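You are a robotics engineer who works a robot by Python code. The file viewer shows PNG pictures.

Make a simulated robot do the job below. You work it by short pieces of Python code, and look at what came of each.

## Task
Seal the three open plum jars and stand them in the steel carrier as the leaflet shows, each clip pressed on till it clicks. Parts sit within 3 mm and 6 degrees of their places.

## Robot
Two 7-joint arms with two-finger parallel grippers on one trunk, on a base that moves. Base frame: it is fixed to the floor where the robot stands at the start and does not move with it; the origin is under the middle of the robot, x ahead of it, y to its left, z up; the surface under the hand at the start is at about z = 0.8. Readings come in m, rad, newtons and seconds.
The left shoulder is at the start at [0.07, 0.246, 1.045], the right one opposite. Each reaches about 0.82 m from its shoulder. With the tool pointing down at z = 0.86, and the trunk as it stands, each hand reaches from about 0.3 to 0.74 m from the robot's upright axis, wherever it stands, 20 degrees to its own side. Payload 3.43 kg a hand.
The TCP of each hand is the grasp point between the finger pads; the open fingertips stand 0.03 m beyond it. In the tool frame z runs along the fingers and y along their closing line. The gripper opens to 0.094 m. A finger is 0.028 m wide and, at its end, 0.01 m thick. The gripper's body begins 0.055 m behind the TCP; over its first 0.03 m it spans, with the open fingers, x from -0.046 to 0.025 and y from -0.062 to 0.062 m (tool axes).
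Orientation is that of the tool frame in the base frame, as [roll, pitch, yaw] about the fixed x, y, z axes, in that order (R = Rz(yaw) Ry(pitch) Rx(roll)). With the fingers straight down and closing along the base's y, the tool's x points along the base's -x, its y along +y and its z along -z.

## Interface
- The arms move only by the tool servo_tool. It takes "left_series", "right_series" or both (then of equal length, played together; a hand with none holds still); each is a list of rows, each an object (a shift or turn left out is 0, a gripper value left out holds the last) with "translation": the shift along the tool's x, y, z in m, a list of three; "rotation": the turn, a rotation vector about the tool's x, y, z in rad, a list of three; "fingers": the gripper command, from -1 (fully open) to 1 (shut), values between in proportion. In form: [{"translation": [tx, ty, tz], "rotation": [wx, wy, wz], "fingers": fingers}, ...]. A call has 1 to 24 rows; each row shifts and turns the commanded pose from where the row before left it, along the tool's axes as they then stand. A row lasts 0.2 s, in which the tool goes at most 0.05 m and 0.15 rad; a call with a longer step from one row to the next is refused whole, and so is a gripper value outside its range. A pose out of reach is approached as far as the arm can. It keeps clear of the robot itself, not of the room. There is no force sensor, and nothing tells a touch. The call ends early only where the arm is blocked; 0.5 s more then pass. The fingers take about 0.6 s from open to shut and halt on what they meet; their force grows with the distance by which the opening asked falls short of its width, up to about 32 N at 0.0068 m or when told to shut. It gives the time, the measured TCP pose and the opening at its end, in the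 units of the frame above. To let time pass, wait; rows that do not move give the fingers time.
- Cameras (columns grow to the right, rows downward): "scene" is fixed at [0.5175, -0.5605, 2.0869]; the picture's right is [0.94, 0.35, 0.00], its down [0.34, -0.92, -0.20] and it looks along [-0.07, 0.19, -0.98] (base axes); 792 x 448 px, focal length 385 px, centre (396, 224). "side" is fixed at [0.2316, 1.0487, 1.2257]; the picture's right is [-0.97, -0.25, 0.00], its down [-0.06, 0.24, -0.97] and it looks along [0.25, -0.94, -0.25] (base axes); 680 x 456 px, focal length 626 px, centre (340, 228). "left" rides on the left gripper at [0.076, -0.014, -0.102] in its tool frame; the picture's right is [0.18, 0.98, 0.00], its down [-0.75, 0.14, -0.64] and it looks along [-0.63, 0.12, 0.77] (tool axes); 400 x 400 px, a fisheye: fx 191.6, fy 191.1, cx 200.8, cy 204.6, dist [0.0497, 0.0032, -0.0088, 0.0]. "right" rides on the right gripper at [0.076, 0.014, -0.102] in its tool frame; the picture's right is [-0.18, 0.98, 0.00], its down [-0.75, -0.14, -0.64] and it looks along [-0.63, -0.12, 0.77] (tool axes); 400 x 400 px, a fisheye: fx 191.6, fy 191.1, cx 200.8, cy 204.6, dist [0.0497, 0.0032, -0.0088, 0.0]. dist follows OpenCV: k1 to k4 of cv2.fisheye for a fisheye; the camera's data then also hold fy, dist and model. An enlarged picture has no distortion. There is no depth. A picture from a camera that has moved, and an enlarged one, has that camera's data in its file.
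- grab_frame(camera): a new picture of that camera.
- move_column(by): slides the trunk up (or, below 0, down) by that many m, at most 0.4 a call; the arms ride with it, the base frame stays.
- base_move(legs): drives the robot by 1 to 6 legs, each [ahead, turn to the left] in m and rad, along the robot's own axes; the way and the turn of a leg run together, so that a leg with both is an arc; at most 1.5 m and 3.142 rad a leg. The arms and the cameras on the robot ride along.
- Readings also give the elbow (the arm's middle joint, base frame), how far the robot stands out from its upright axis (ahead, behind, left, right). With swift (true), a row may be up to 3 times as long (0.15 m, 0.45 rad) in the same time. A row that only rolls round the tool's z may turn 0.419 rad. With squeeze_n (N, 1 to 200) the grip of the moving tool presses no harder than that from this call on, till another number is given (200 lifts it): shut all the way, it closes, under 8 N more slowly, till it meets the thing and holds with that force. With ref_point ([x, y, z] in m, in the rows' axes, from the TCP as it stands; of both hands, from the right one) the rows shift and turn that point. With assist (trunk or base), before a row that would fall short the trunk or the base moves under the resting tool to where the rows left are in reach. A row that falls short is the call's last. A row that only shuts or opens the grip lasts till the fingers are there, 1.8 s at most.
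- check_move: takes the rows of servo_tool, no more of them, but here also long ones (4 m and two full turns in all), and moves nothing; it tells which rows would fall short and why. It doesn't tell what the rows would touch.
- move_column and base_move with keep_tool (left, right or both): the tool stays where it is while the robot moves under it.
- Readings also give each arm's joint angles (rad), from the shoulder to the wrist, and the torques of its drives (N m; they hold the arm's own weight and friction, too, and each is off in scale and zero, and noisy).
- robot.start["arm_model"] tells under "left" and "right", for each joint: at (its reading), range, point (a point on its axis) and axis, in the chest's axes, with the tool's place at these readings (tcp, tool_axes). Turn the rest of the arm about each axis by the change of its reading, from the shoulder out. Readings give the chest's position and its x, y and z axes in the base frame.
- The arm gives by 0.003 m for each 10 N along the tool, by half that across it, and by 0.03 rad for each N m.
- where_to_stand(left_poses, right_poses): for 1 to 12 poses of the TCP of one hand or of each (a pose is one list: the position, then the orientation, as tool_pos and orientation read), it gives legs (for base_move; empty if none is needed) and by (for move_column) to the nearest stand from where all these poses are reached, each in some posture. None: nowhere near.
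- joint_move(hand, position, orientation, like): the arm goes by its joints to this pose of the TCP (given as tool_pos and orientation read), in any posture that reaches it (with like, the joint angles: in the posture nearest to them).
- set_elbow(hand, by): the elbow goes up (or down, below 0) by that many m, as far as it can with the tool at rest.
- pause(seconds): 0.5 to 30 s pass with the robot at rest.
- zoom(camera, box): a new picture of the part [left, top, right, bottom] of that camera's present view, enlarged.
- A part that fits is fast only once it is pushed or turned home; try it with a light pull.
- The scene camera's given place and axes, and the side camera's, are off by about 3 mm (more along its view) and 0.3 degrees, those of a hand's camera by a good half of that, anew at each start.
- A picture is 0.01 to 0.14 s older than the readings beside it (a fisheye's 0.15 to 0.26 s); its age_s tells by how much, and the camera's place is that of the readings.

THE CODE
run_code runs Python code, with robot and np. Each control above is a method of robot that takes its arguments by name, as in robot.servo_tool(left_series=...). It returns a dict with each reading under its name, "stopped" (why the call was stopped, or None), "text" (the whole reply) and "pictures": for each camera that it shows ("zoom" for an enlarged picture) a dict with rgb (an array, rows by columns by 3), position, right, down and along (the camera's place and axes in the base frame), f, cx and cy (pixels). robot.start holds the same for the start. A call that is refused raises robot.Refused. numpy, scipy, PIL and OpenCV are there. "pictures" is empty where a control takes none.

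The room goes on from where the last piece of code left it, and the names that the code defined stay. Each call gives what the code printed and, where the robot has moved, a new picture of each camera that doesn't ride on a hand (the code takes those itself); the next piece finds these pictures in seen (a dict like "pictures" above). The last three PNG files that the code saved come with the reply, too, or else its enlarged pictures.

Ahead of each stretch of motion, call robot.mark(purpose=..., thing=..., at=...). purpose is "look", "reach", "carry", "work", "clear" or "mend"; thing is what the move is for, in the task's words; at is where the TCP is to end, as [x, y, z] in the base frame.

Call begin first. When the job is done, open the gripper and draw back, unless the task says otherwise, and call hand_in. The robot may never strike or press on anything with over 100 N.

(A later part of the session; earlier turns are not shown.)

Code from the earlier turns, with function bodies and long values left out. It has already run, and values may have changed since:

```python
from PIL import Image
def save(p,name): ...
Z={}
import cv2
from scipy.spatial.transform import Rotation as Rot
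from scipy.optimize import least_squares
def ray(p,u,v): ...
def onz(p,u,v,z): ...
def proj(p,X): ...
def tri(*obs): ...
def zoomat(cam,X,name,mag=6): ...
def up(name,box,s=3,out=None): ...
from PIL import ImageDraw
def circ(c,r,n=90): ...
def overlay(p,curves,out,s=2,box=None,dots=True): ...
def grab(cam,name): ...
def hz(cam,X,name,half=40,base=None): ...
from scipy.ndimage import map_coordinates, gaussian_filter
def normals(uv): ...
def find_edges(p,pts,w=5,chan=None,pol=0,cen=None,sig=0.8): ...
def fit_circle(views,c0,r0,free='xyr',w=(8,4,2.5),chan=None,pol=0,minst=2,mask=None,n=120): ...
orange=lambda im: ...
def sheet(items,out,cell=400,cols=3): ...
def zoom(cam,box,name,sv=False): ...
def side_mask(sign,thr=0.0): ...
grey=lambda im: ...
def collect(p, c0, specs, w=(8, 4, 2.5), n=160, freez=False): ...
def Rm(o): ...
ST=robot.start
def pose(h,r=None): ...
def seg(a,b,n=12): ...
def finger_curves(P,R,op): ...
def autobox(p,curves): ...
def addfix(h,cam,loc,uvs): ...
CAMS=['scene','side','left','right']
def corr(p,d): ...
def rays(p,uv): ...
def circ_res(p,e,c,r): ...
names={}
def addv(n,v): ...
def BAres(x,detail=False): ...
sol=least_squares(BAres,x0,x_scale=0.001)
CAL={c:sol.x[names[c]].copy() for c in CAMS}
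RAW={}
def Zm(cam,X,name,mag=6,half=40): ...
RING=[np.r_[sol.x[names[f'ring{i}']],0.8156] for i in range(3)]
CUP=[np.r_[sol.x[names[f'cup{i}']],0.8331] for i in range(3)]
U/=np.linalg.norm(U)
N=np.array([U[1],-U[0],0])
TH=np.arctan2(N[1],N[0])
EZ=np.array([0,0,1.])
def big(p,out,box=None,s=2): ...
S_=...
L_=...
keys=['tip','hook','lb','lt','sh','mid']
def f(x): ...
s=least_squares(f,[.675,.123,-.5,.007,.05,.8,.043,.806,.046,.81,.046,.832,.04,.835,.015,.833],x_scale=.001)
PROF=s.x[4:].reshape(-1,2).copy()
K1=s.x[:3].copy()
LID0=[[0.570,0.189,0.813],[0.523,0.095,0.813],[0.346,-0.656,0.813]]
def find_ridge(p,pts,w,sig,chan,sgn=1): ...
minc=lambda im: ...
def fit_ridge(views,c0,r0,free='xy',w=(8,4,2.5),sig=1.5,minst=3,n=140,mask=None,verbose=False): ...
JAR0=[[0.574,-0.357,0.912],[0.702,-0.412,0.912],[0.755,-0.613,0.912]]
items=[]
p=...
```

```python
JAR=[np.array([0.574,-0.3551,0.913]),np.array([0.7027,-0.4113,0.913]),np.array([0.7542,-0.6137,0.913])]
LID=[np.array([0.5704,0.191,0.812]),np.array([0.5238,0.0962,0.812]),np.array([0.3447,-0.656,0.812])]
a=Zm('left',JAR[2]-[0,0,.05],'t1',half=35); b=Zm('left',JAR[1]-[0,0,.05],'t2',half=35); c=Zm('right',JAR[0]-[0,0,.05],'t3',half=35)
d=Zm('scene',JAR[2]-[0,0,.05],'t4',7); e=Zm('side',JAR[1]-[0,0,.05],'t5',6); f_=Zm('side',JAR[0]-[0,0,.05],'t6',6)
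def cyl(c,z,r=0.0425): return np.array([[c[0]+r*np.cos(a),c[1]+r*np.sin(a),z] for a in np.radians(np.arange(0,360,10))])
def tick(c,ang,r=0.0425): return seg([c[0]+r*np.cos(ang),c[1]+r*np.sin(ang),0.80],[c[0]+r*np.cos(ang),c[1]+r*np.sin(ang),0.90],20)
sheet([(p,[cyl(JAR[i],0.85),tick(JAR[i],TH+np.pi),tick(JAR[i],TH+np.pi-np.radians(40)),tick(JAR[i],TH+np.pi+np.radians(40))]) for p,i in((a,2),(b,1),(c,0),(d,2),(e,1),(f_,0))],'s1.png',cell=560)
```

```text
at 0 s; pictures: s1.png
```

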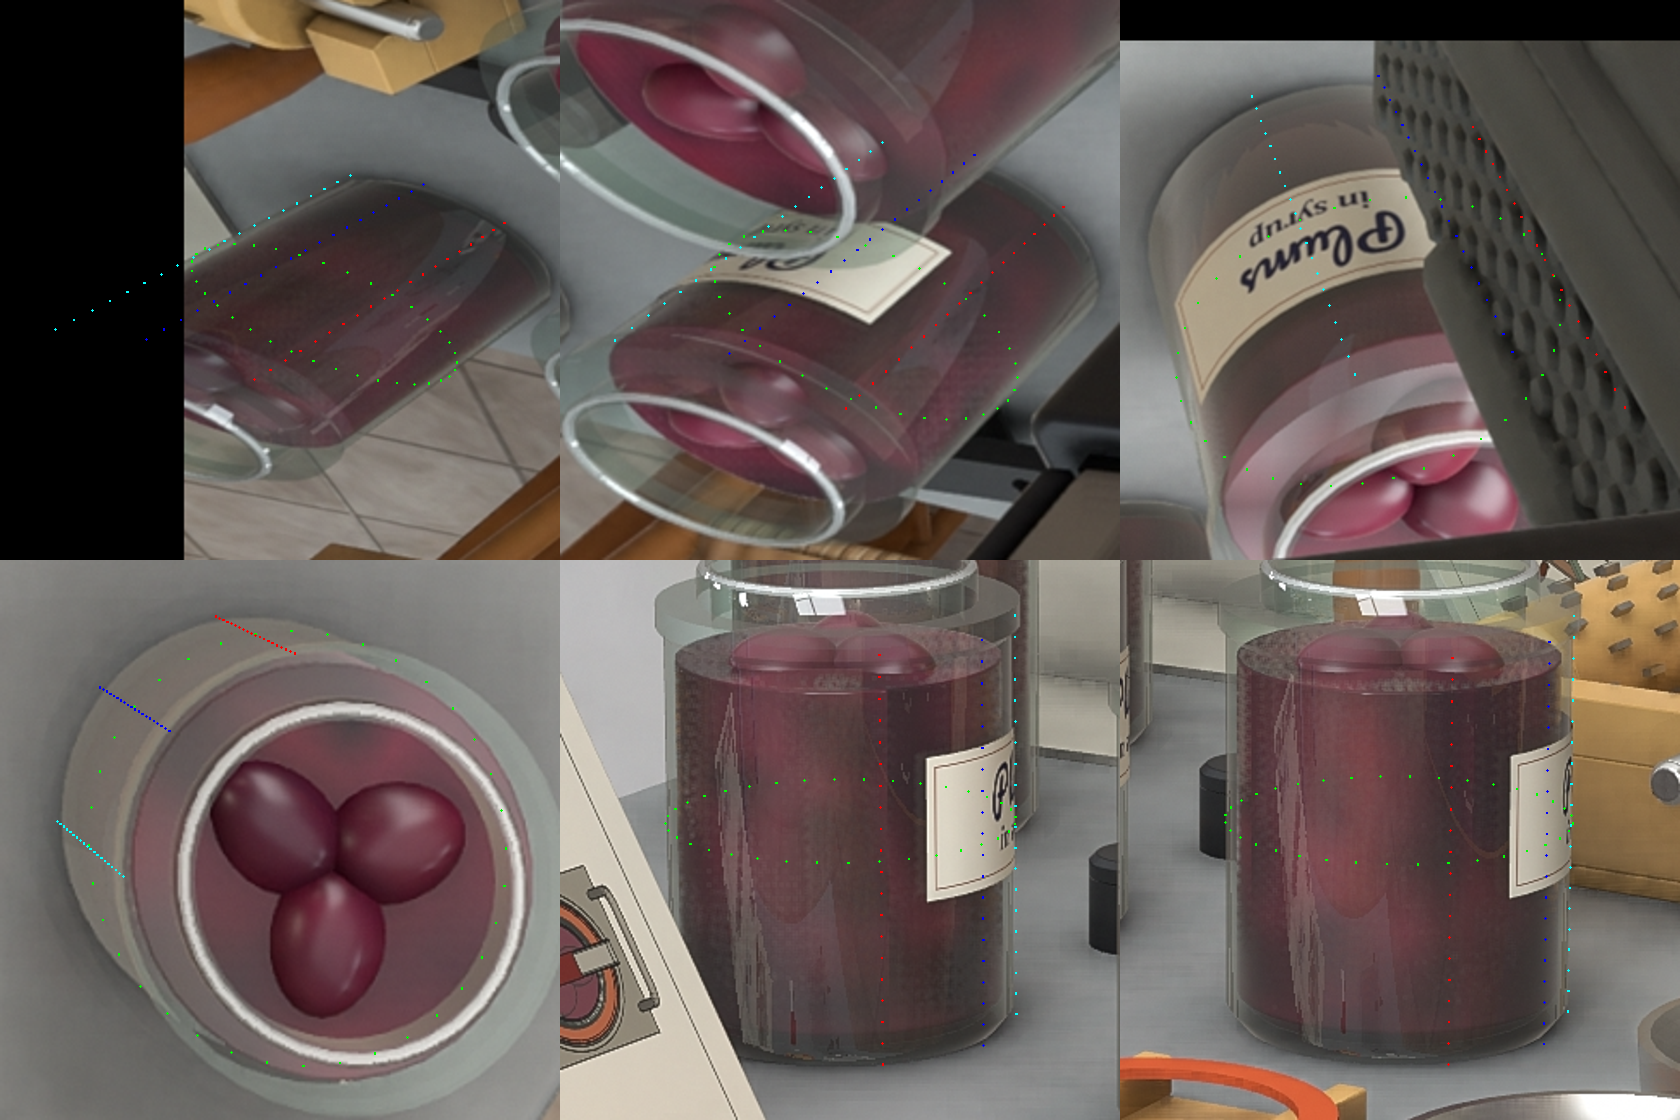

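```python
def full(cam):
    return corr(robot.grab_frame(camera=cam)['pictures'][cam],CAL[cam])
SC=full('scene');SD=full('side')
def nu(X): X=np.asarray(X); return np.array([X[...,:2]@N[:2],X[...,:2]@U[:2],X[...,2]]).T
def W(n,u,z): return N*n+U*u+EZ*z
def ortho(p,z,n0,n1,u0,u1,res=0.001,out=None,grid=0.1):
    nn=np.arange(n1,n0,-res); uu=np.arange(u1,u0,-res)
    X=nn[:,None,None]*N+uu[None,:,None]*U+EZ*z
    uv=proj(p,X.reshape(-1,3)).reshape(len(nn),len(uu),2).astype(np.float32)-0.5
    im=Image.fromarray(cv2.remap(p['rgb'],uv[...,0],uv[...,1],cv2.INTER_CUBIC)); d=ImageDraw.Draw(im)
    if grid:
        for a in np.arange(np.ceil(n0/grid)*grid,n1,grid): d.line([0,(n1-a)/res,12,(n1-a)/res],fill='red'); d.text((14,(n1-a)/res-5),f'{a:.2f}',fill='red')
        for a in np.arange(np.ceil(u0/grid)*grid,u1,grid): d.line([(u1-a)/res,0,(u1-a)/res,12],fill='red'); d.text(((u1-a)/res-10,14),f'{a:.2f}',fill='red')
    if out: im.save(out)
    return im
ortho(SC,0.8,-0.2,1.15,-1.1,0.6,0.0011,'s1.png')
p=Zm('side',[0.1,0.05,0.95],'t1',1.8); big(p,'s2.png',s=1.5)
p=Zm('scene',[0.1,0.0,0.95],'t2',2.5); big(p,'s3.png',s=1.5)
for nm,L in(('cup',CUP),('ring',RING),('lid',LID),('jar',JAR)): print(nm,nu(np.array(L)))
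```

```text
cup [[ 0.5044  0.122   0.8331]
 [ 0.5043  0.014   0.8331]
 [ 0.5044 -0.0939  0.8331]]
ring [[ 0.6193  0.1967  0.8156]
 [ 0.6271  0.0971  0.8156]
 [ 0.6348 -0.0026  0.8156]]
lid [[ 0.4745  0.3697  0.812 ]
 [ 0.4621  0.2648  0.812 ]
 [ 0.5431 -0.5042  0.812 ]]
jar [[ 0.6594 -0.1442  0.913 ]
 [ 0.7994 -0.1544  0.913 ]
 [ 0.9153 -0.3282  0.913 ]]
at 0 s; pictures: s1.png, s2.png, s3.png
```

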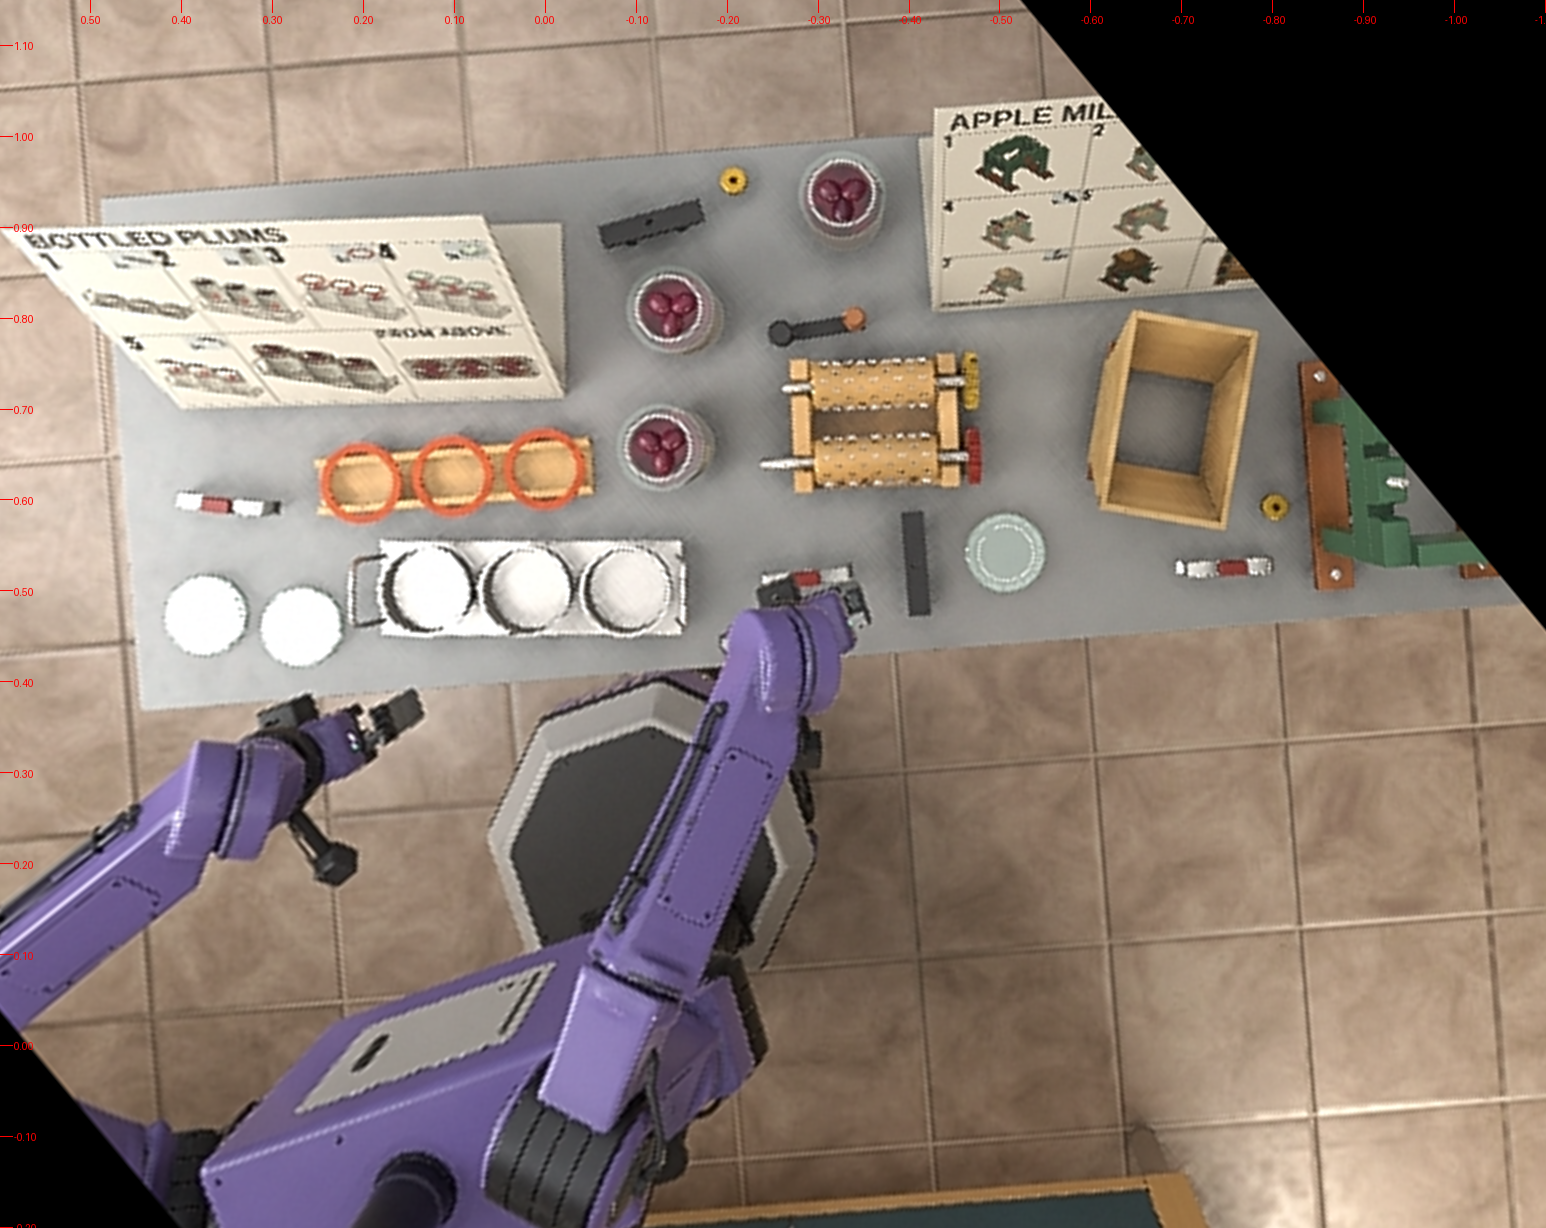

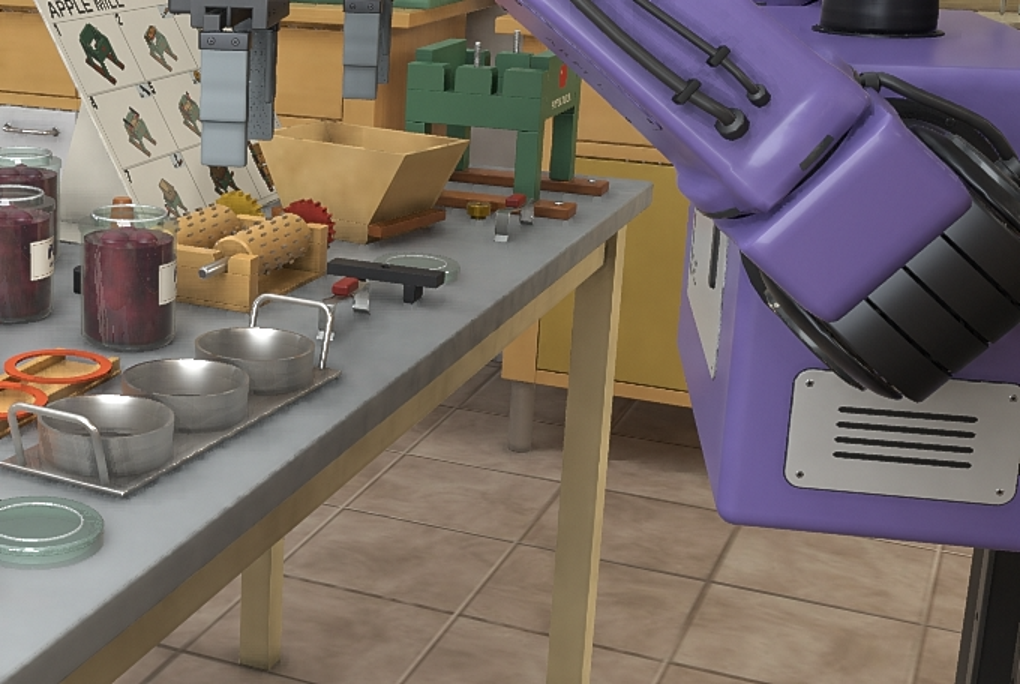

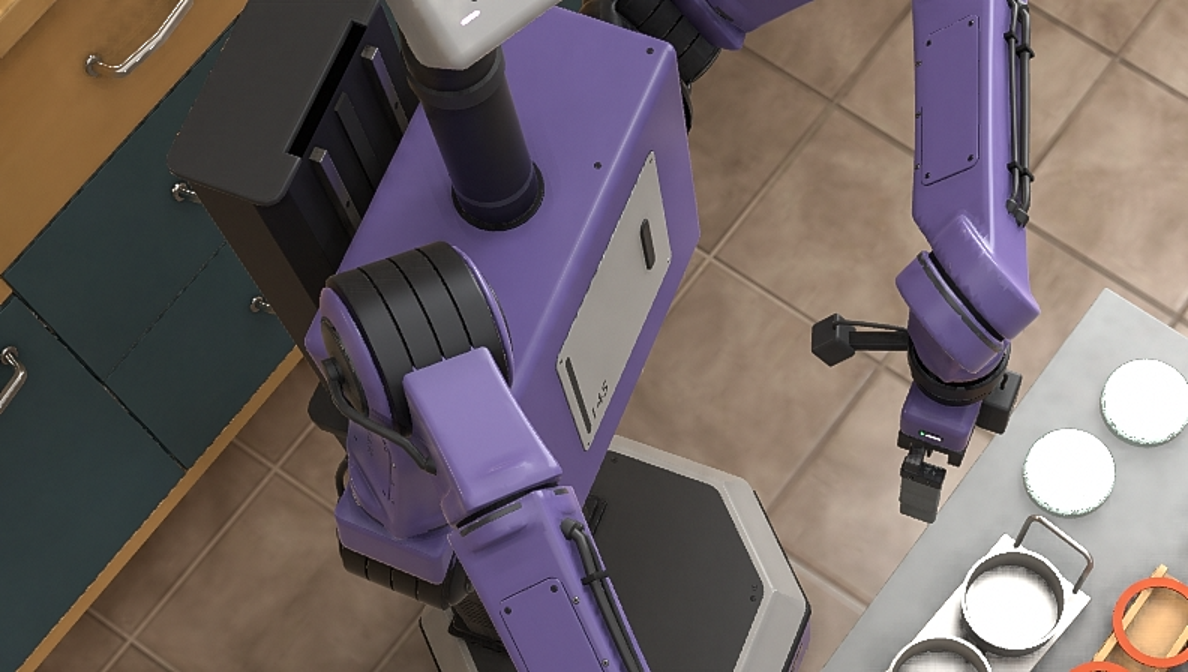

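```python
print('trunk corner',tri((Z['t1'],722/1.5,520/1.5),(Z['t2'],698/1.5,238/1.5)))
for uv in[(155,215),(255,95)]: print('counter edge',onz(SC,*uv,0.1),onz(SC,*uv,0.9))
print('counter top',onz(SC,5,190,0.9),onz(SC,190,0,0.9))
print('leaflet top',nu(tri((SC,616,133),(SD,88,163))[0]),nu(tri((SC,538,139.5),(SD,246,139))[0]))
AM=ST['arm_model']
def fk(h,q):
    m=AM[h]; R=np.eye(3); t=np.zeros(3); pts=[];ax=[]
    for i in range(7):
        a=np.array(m['axis'][i]); a=a/np.linalg.norm(a); p=np.array(m['point'][i])
        pts.append(R@p+t); ax.append(R@a)
        Ri=Rot.from_rotvec(a*(q[i]-m['at'][i])).as_matrix(); t=R@(p-Ri@p)+t; R=R@Ri
    return R@np.array(m['tcp'])+t,R@np.array(m['tool_axes']).T,np.array(pts),np.array(ax)
def Rdown(psi): return Rot.from_euler('z',psi).as_matrix()@np.diag([-1.,1,-1])
def ik(h,P,R,q0,wreg=0.01):
    lo,hi=np.array(AM[h]['range']).T; q0=np.clip(q0,lo+.06,hi-.06)
    def f(q):
        p,r,_,_=fk(h,q); return np.r_[(p-P)*10,Rot.from_matrix(r@R.T).as_rotvec()*2,(q-q0)*wreg]
    s=least_squares(f,q0,bounds=(lo+.05,hi-.05)); return s.x,np.linalg.norm(s.fun[:6])
def tochest(X,psi,st):
    Rz=Rot.from_euler('z',-st[2]).as_matrix(); return Rz@(np.array(X)-[st[0],st[1],st[3]]),Rdown(psi-st[2])
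def stance(n,u,hd,z): b=W(n,u,0); return (b[0],b[1],TH+np.radians(hd),z)
D=np.radians
A_=stance(0.258,-0.03,0,1.125); B_=stance(0.165,-0.03,0,1.125)
K2=np.array([0.393,-0.443,0.841]);K3=W(0.525,-0.748,0.841)
def at(X,z): return np.array([X[0],X[1],z])
seqR=[('J3',at(JAR[2],.914),100,A_),('J3up',at(JAR[2],1.03),100,A_),('c1',at(CUP[0],.918),-55,B_),('J2',at(JAR[1],.914),-20,B_),('c2',at(CUP[1],.918),-55,B_),('J1',at(JAR[0],.914),-20,B_),('c3',at(CUP[2],.918),-55,B_),('L3',at(LID[2],.833),-70,B_),('K2',at(K2,.86),-90,B_),('c2',at(CUP[1],.96),-90,B_),('K3',at(K3,.86),-90,B_),('c3',at(CUP[2],.96),-90,B_)]
seqL=[('wait',W(.55,.36,1.05),45,B_),('r1',at(RING[0],.841),90,B_),('c1',at(CUP[0],.94),90,B_),('r3',at(RING[2],.841),90,B_),('c3',at(CUP[2],.94),90,B_),('L2',at(LID[1],.833),45,B_),('L1',at(LID[0],.833),45,B_),('K1',at(K1,.86),83,B_),('c1',at(CUP[0],.96),90,B_)]
for h,sq in(('right',seqR),('left',seqL)):
    q=np.array(AM[h]['at'])
    for nm,X,ps,st in sq:
        P,R=tochest(X,TH+D(ps),st); q,e=ik(h,P,R,q); print(h,nm,q.round(2),round(e,3),'elbow',fk(h,q)[2][3].round(2))
```

```text
trunk corner (array([0.1269, 0.1598, 0.8817]), [0.0005541235172094745, 0.0005541235172094333])
counter edge [-0.8362 -0.5796  0.1   ] [-0.2893 -0.572   0.9   ]
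counter edge [-0.6304  0.2371  0.1   ] [-0.1667 -0.0853  0.9   ]
counter top [-0.7766 -0.6656  0.9   ] [-0.5378  0.1718  0.9   ]
leaflet top [0.8512 0.4047 1.0603] [0.6793 0.208  1.1022]
right J3 [ 2.   -0.01 -0.22  0.88  0.6  -1.34 -1.55] 0.0 elbow [ 0.35 -0.25  0.09]
right J3up [ 2.16  0.   -0.2   0.81  0.66 -1.63 -1.41] 0.0 elbow [ 0.33 -0.25  0.14]
right c1 [ 2.31 -0.35  1.01  1.59 -0.39 -1.09  2.66] 0.001 elbow [ 0.28 -0.12  0.16]
right J2 [ 1.86  0.21  0.9   0.99 -0.54 -1.5   1.37] 0.0 elbow [ 0.35 -0.28  0.06]
right c2 [ 2.51 -0.15  0.86  1.97 -0.37 -0.84  2.45] 0.0 elbow [ 0.25 -0.18  0.22]
right J1 [ 2.25  0.33  0.67  1.76 -0.61 -1.11  1.56] 0.0 elbow [ 0.3  -0.32  0.16]
right c3 [ 2.65  0.05  0.65  2.25 -0.42 -0.7   2.23] 0.0 elbow [ 0.23 -0.24  0.24]
right L3 [ 2.71  0.79 -0.39  1.97 -0.73 -0.68  1.45] 0.0 elbow [ 0.18 -0.46  0.17]
right K2 [ 2.64  0.16  0.    2.37 -0.4  -0.35  2.05] 0.0 elbow [ 0.23 -0.29  0.24]
right c2 [ 2.79 -0.26  0.8   1.97  0.11 -0.87  2.71] 0.0 elbow [ 0.18 -0.15  0.25]
right K3 [ 2.65  1.14 -0.42  1.13 -0.37 -1.19  1.2 ] 0.0 elbow [ 0.14 -0.51  0.08]
right c3 [ 2.92 -0.11  0.59  2.25  0.13 -0.76  2.41] 0.0 elbow [ 0.16 -0.2   0.27]
left wait [ 2.24  1.56  1.25  2.1   0.86  2.38 -2.69] 0.0 elbow [0.1  0.54 0.01]
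left r1 [ 1.44  1.03  1.45  1.97  0.92  1.65 -1.11] 0.0 elbow [ 0.24  0.48 -0.03]
left c1 [ 1.59  1.01  1.56  2.4   0.97  1.91 -0.8 ] 0.0 elbow [0.25 0.48 0.  ]
left r3 [ 1.41  0.41  1.49  1.66  0.88  1.73 -0.83] 0.0 elbow [ 0.34  0.33 -0.05]
left c3 [ 1.54  0.19  1.61  1.91  0.91  1.97 -0.49] 0.0 elbow [ 0.36  0.27 -0.01]
left L2 [ 1.26  1.58  1.47  2.46  0.81  1.58 -1.91] 0.098 elbow [ 0.09  0.54 -0.01]
left L1 [ 1.27  1.84  1.48  2.33  0.93  1.48 -2.25] 0.0 elbow [0.02 0.53 0.01]
left K1 [ 1.36  1.42  1.58  1.99  0.95  1.68 -1.62] 0.0 elbow [ 0.14  0.53 -0.02]
left c1 [ 1.51  1.    1.72  2.39  0.94  2.04 -0.86] 0.0 elbow [ 0.25  0.47 -0.01]
at 0 s; pictures: none, as the robot has not moved
```

```python
def unwrap(p,c,r=0.0425,z0=0.81,z1=0.90,a0=0,a1=360,k=4):
    a=np.radians(np.arange(a0,a1,1/k))+TH; z=np.arange(z1,z0,-0.0425*np.radians(1/k))
    X=np.stack([c[0]+r*np.cos(a)[None]+0*z[:,None],c[1]+r*np.sin(a)[None]+0*z[:,None],z[:,None]+0*a[None]],-1)
    uv=proj(p,X.reshape(-1,3)).reshape(len(z),len(a),2).astype(np.float32)-.5
    im=cv2.remap(p['rgb'],uv[...,0],uv[...,1],cv2.INTER_CUBIC)
    vis=(p['position'][0]-X[0,:,0])*np.cos(a)+(p['position'][1]-X[0,:,1])*np.sin(a)>0
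    im[:,~vis]=0; im=Image.fromarray(im); d=ImageDraw.Draw(im)
    for t in range(int(a0),int(a1),10): d.line([(t-a0)*k,0,(t-a0)*k,10],fill='yellow'); d.text(((t-a0)*k-8,12),str(t),fill='yellow')
    return im
def vstack(ims,out):
    S=Image.new('RGB',(max(i.width for i in ims),sum(i.height for i in ims))); y=0
    for i in ims: S.paste(i,(0,y)); y+=i.height
    S.save(out)
vstack([unwrap(Z['t6'],JAR[0],z0=.83,z1=.885),unwrap(Z['t3'],JAR[0],z0=.83,z1=.885),unwrap(Z['t5'],JAR[1],z0=.83,z1=.885)],'s1.png')
# plum pattern
tops=[]
for i in range(3):
    p=Z[f'j{i}scene']; c=nu(JAR[i]); tops.append(ortho(p,0.895,c[0]-.04,c[0]+.04,c[1]-.04,c[1]+.04,0.0002,grid=0))
S=Image.new('RGB',(1203,401))
for i,t in enumerate(tops): S.paste(t,(401*i,0))
S.save('s2.png')
def pol(t):
    a=np.array(t).astype(float); g=a[...,0]-a[...,1]; g=cv2.GaussianBlur(g,(0,0),2); m=np.hypot(*np.gradient(g))
    return cv2.warpPolar(m.astype(np.float32),(130,720),(200,200),130,cv2.WARP_POLAR_LINEAR)[:,20:]
Pp=[pol(t) for t in tops]
for i in(1,2):
    cc=[np.corrcoef(np.roll(Pp[0],-s,0).ravel(),Pp[i].ravel())[0,1] for s in range(720)]
    print(i,[(float((k*240-120+np.argmax(np.roll(cc,120)[k*240:k*240+240]))/2),round(float(max(np.roll(cc,120)[k*240:k*240+240])),3)) for k in range(3)])
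a=Zm('side',W(0.88,-0.42,0.93),'t1',4); b=Zm('scene',W(0.88,-0.42,0.93),'t2',4)
vstack([Image.fromarray(a['rgb']),Image.fromarray(b['rgb'])],'s3.png')
```

```text
1 [(-6.0, 0.745), (115.5, 0.27), (232.0, 0.307)]
2 [(-3.5, 0.409), (112.5, 0.254), (236.5, 0.396)]
at 0 s; pictures: s1.png, s2.png, s3.png
```

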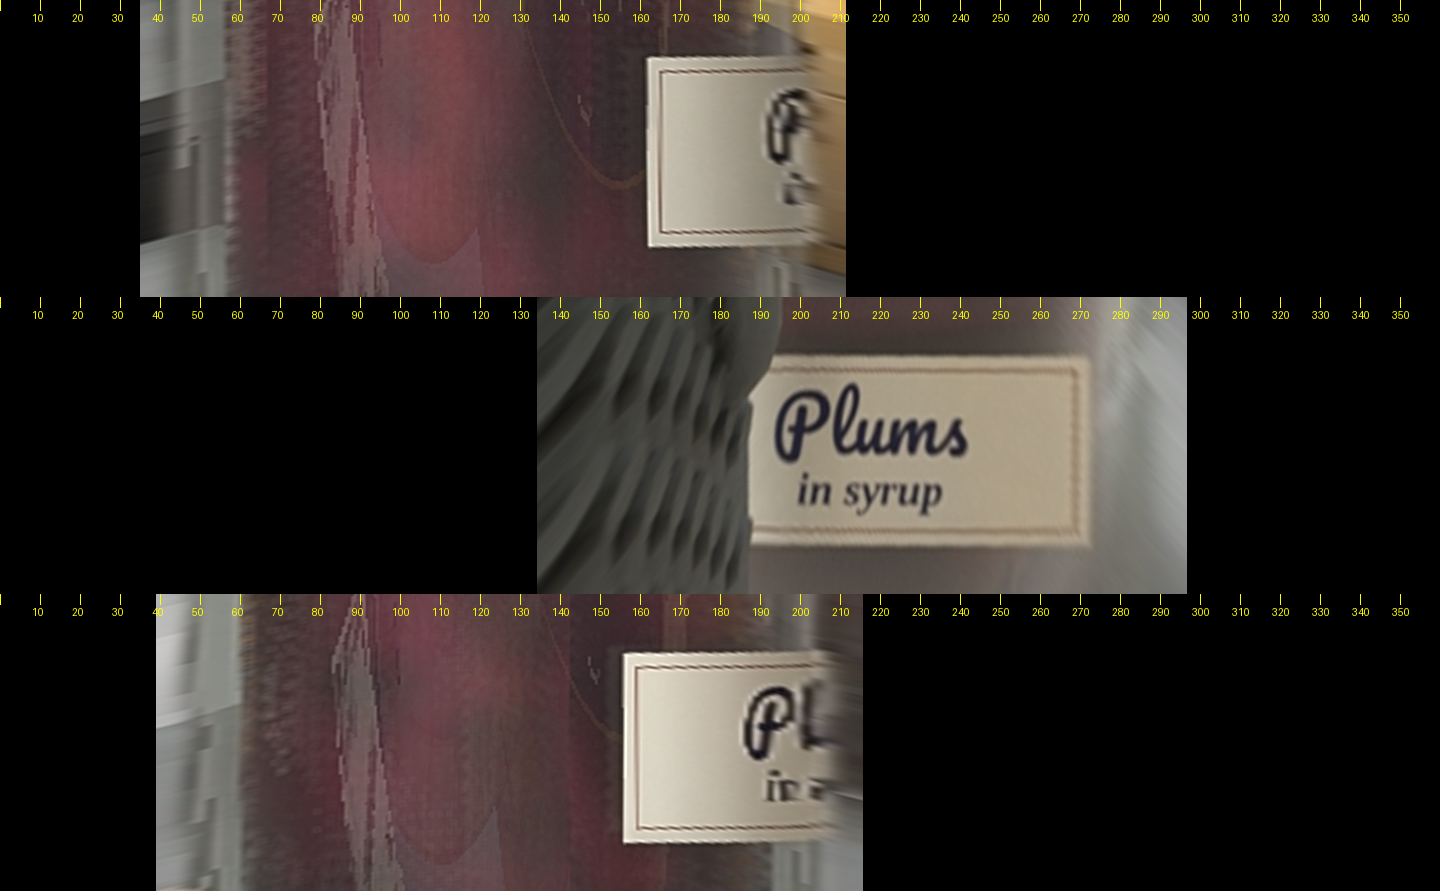

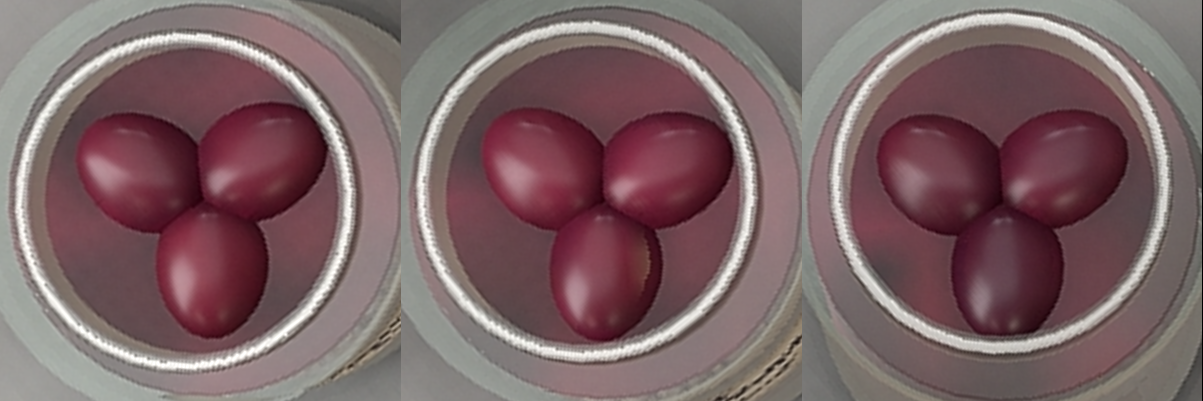

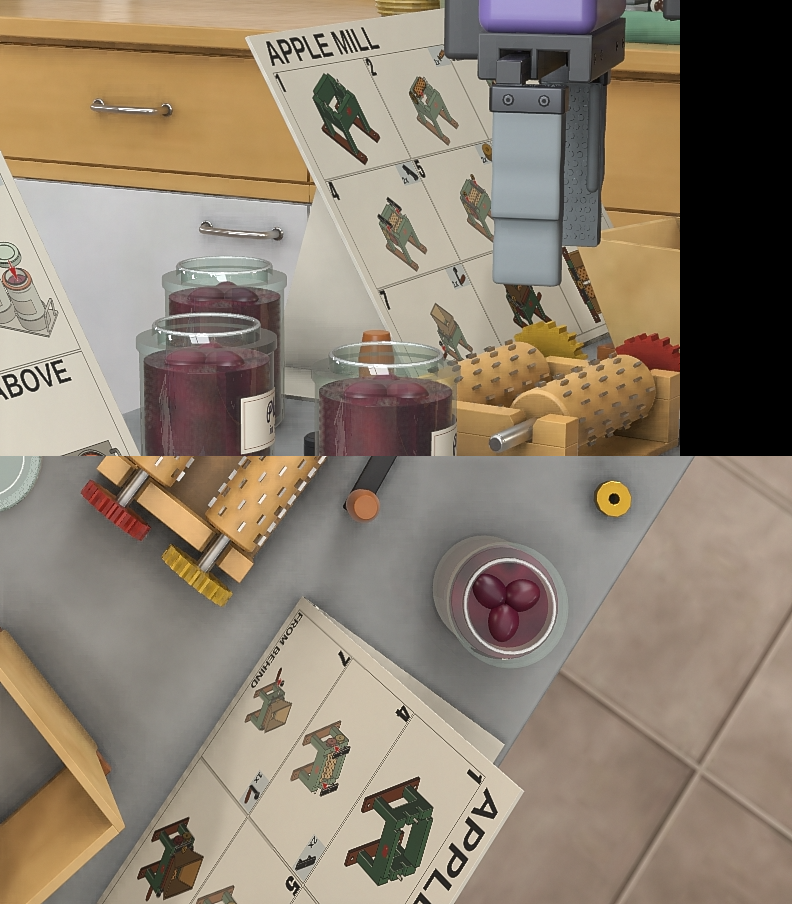

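```python
print('mill leaflet top',nu(tri((Z['t1'],246,37),(Z['t2'],523,790-456))[0]),'bottom',nu(onz(Z['t2'],303,598-456,0.803)))
print('crank',nu(tri((Z['t1'],375,333),(Z['t2'],363,506-456))[0]))
a=Zm('side',W(0.77,0.2,0.92),'t1',2.3); b=Zm('scene',W(0.77,0.2,0.92),'t2',2.6)
vstack([Image.fromarray(a['rgb']),Image.fromarray(b['rgb'])],'s3.png')
```

```text
mill leaflet top [ 0.957  -0.4127  1.0632] bottom [ 0.8076 -0.4259  0.803 ]
crank [ 0.7942 -0.3401  0.8764]
at 0 s; pictures: s3.png
```

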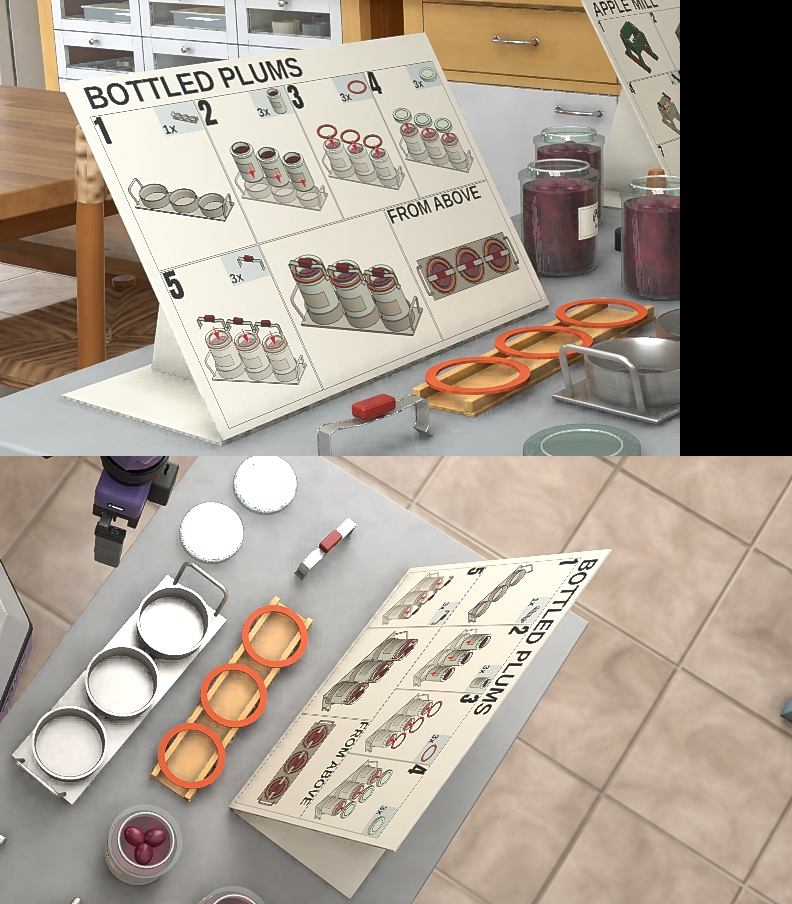

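```python
a,b=Z['t1'],Z['t2']
TL=tri((a,66,92),(b,611,549-456))[0];TR=tri((a,426,33),(b,394,850-456))[0];BL=tri((a,223,439),(b,409,569-456))[0];BR=tri((a,550,306),(b,230,807-456))[0]
print(nu(np.array([TL,TR,BL,BR])))
ex=(TR-TL+BR-BL); ex/=np.linalg.norm(ex); ey=(BL-TL+BR-TR); ey-=ex*(ey@ex); ey/=np.linalg.norm(ey)
def leaf(x0,x1,y0,y1,res=0.00015):
    c=TL+ex*(x0+x1)/2+ey*(y0+y1)/2; p=Zm('side',c,'t3',6)
    xs=np.arange(x0,x1,res);ys=np.arange(y0,y1,res); X=TL+xs[None,:,None]*ex+ys[:,None,None]*ey
    uv=proj(p,X.reshape(-1,3)).reshape(len(ys),len(xs),2).astype(np.float32)-.5
    return Image.fromarray(cv2.remap(p['rgb'],uv[...,0],uv[...,1],cv2.INTER_CUBIC))
leaf(0.11,0.28,0.16,0.29).save('s1.png'); leaf(0.27,0.42,0.17,0.28).save('s2.png'); leaf(0.0,0.13,0.16,0.29).save('s3.png')
```

```text
[[ 0.8503  0.4029  1.0586]
 [ 0.8621 -0.0183  1.0638]
 [ 0.7016  0.3955  0.805 ]
 [ 0.7135 -0.022   0.8029]]
at 0 s; pictures: s1.png, s2.png, s3.png
```

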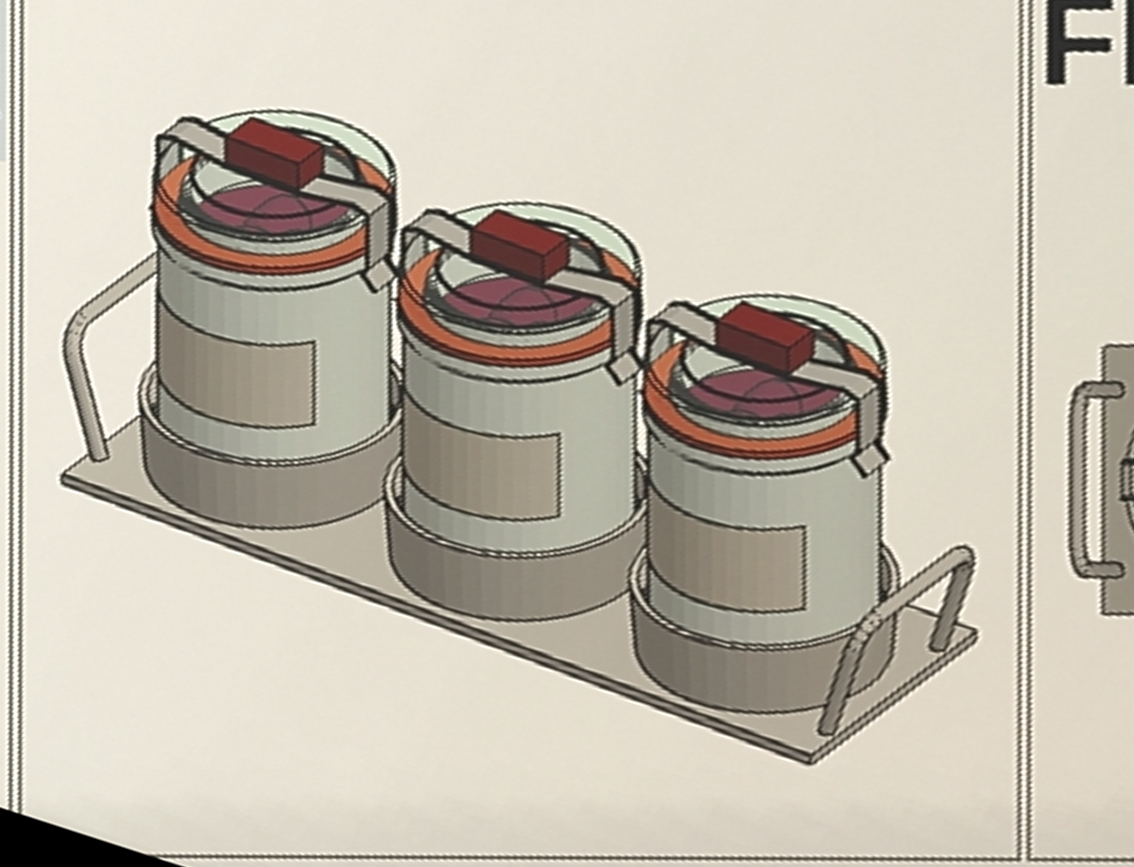

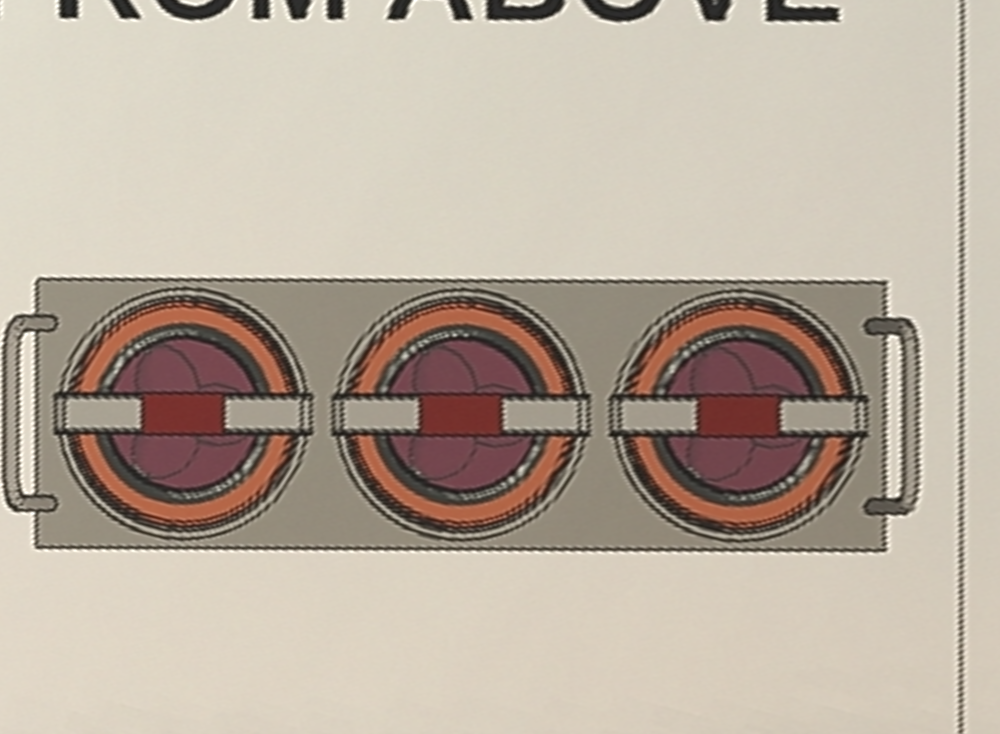

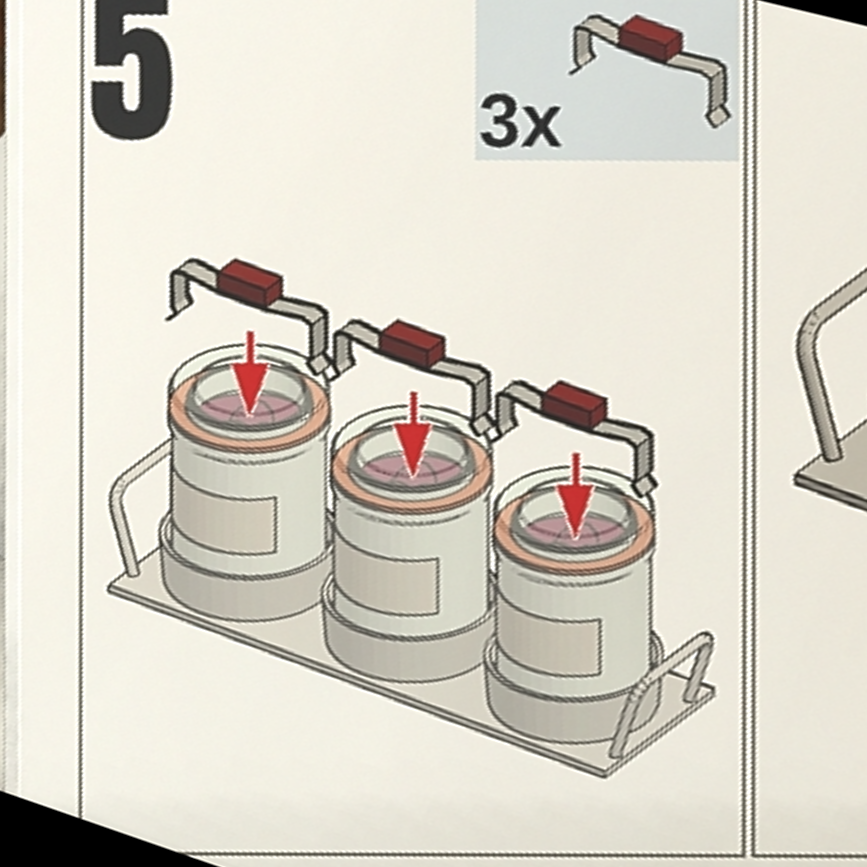

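```python
P,R=pose('left')
p=Zm('side',P+[0,0,0.09],'t1',3.2)
cs=[P+np.concatenate([seg([x,0,.03],[x,0,-.22],26) for x in(-.08,-.06,-.04,0,.04,.08,.1)])@R.T]
overlay(p,cs,'s1.png',s=2,box=(150,0,600,456))
a=Zm('scene',W(.56,-.76,.84),'t2',4.5); b=Zm('side',W(.56,-.76,.86),'t3',5)
vstack([Image.fromarray(a['rgb']),Image.fromarray(b['rgb'])],'s2.png')
def clip_curves(c,yaw,R0=None):
    # c: knob top centre; yaw: heading of the clip's cross direction
    n=np.array([np.cos(yaw),np.sin(yaw),0]);u=np.array([-np.sin(yaw),np.cos(yaw),0]); z=EZ
    if R0 is not None: n,u,z=R0.T
    pr=np.r_[PROF*[-1,1],PROF[::-1]]; out=[]
    for s in(-1,1):
        pts=np.array([np.array(c)+u*a+n*s*0.0072+z*(b-0.8408) for a,b in pr])
        out.append(np.concatenate([seg(pts[i],pts[i+1],5) for i in range(len(pts)-1)]))
    k=[np.array(c)+u*a*0.0158+n*b*0.008-z*0.001 for a,b in((-1,-1),(1,-1),(1,1),(-1,1))]
    out.append(np.concatenate([seg(k[i],k[(i+1)%4],8) for i in range(4)]))
    return out
K1=np.array([0.6764,0.1233,0.8408]);K1y=-0.4525
a=Zm('right',K2,'k2r',half=36); b=Zm('scene',K3,'k3t',7); c=Zm('right',K3,'k3r',half=25); d=Zm('scene',K2,'k2t',7); e=Zm('scene',K1,'k1t',7)
sheet([(a,clip_curves(K2,TH+.07)),(d,clip_curves(K2,TH+.07)),(b,clip_curves(K3,TH)),(c,clip_curves(K3,TH)),(e,clip_curves(K1,K1y)),(Z['k1s'],clip_curves(K1,K1y))],'s3.png',cell=500)
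```

```text
at 0 s; pictures: s1.png, s2.png, s3.png
```

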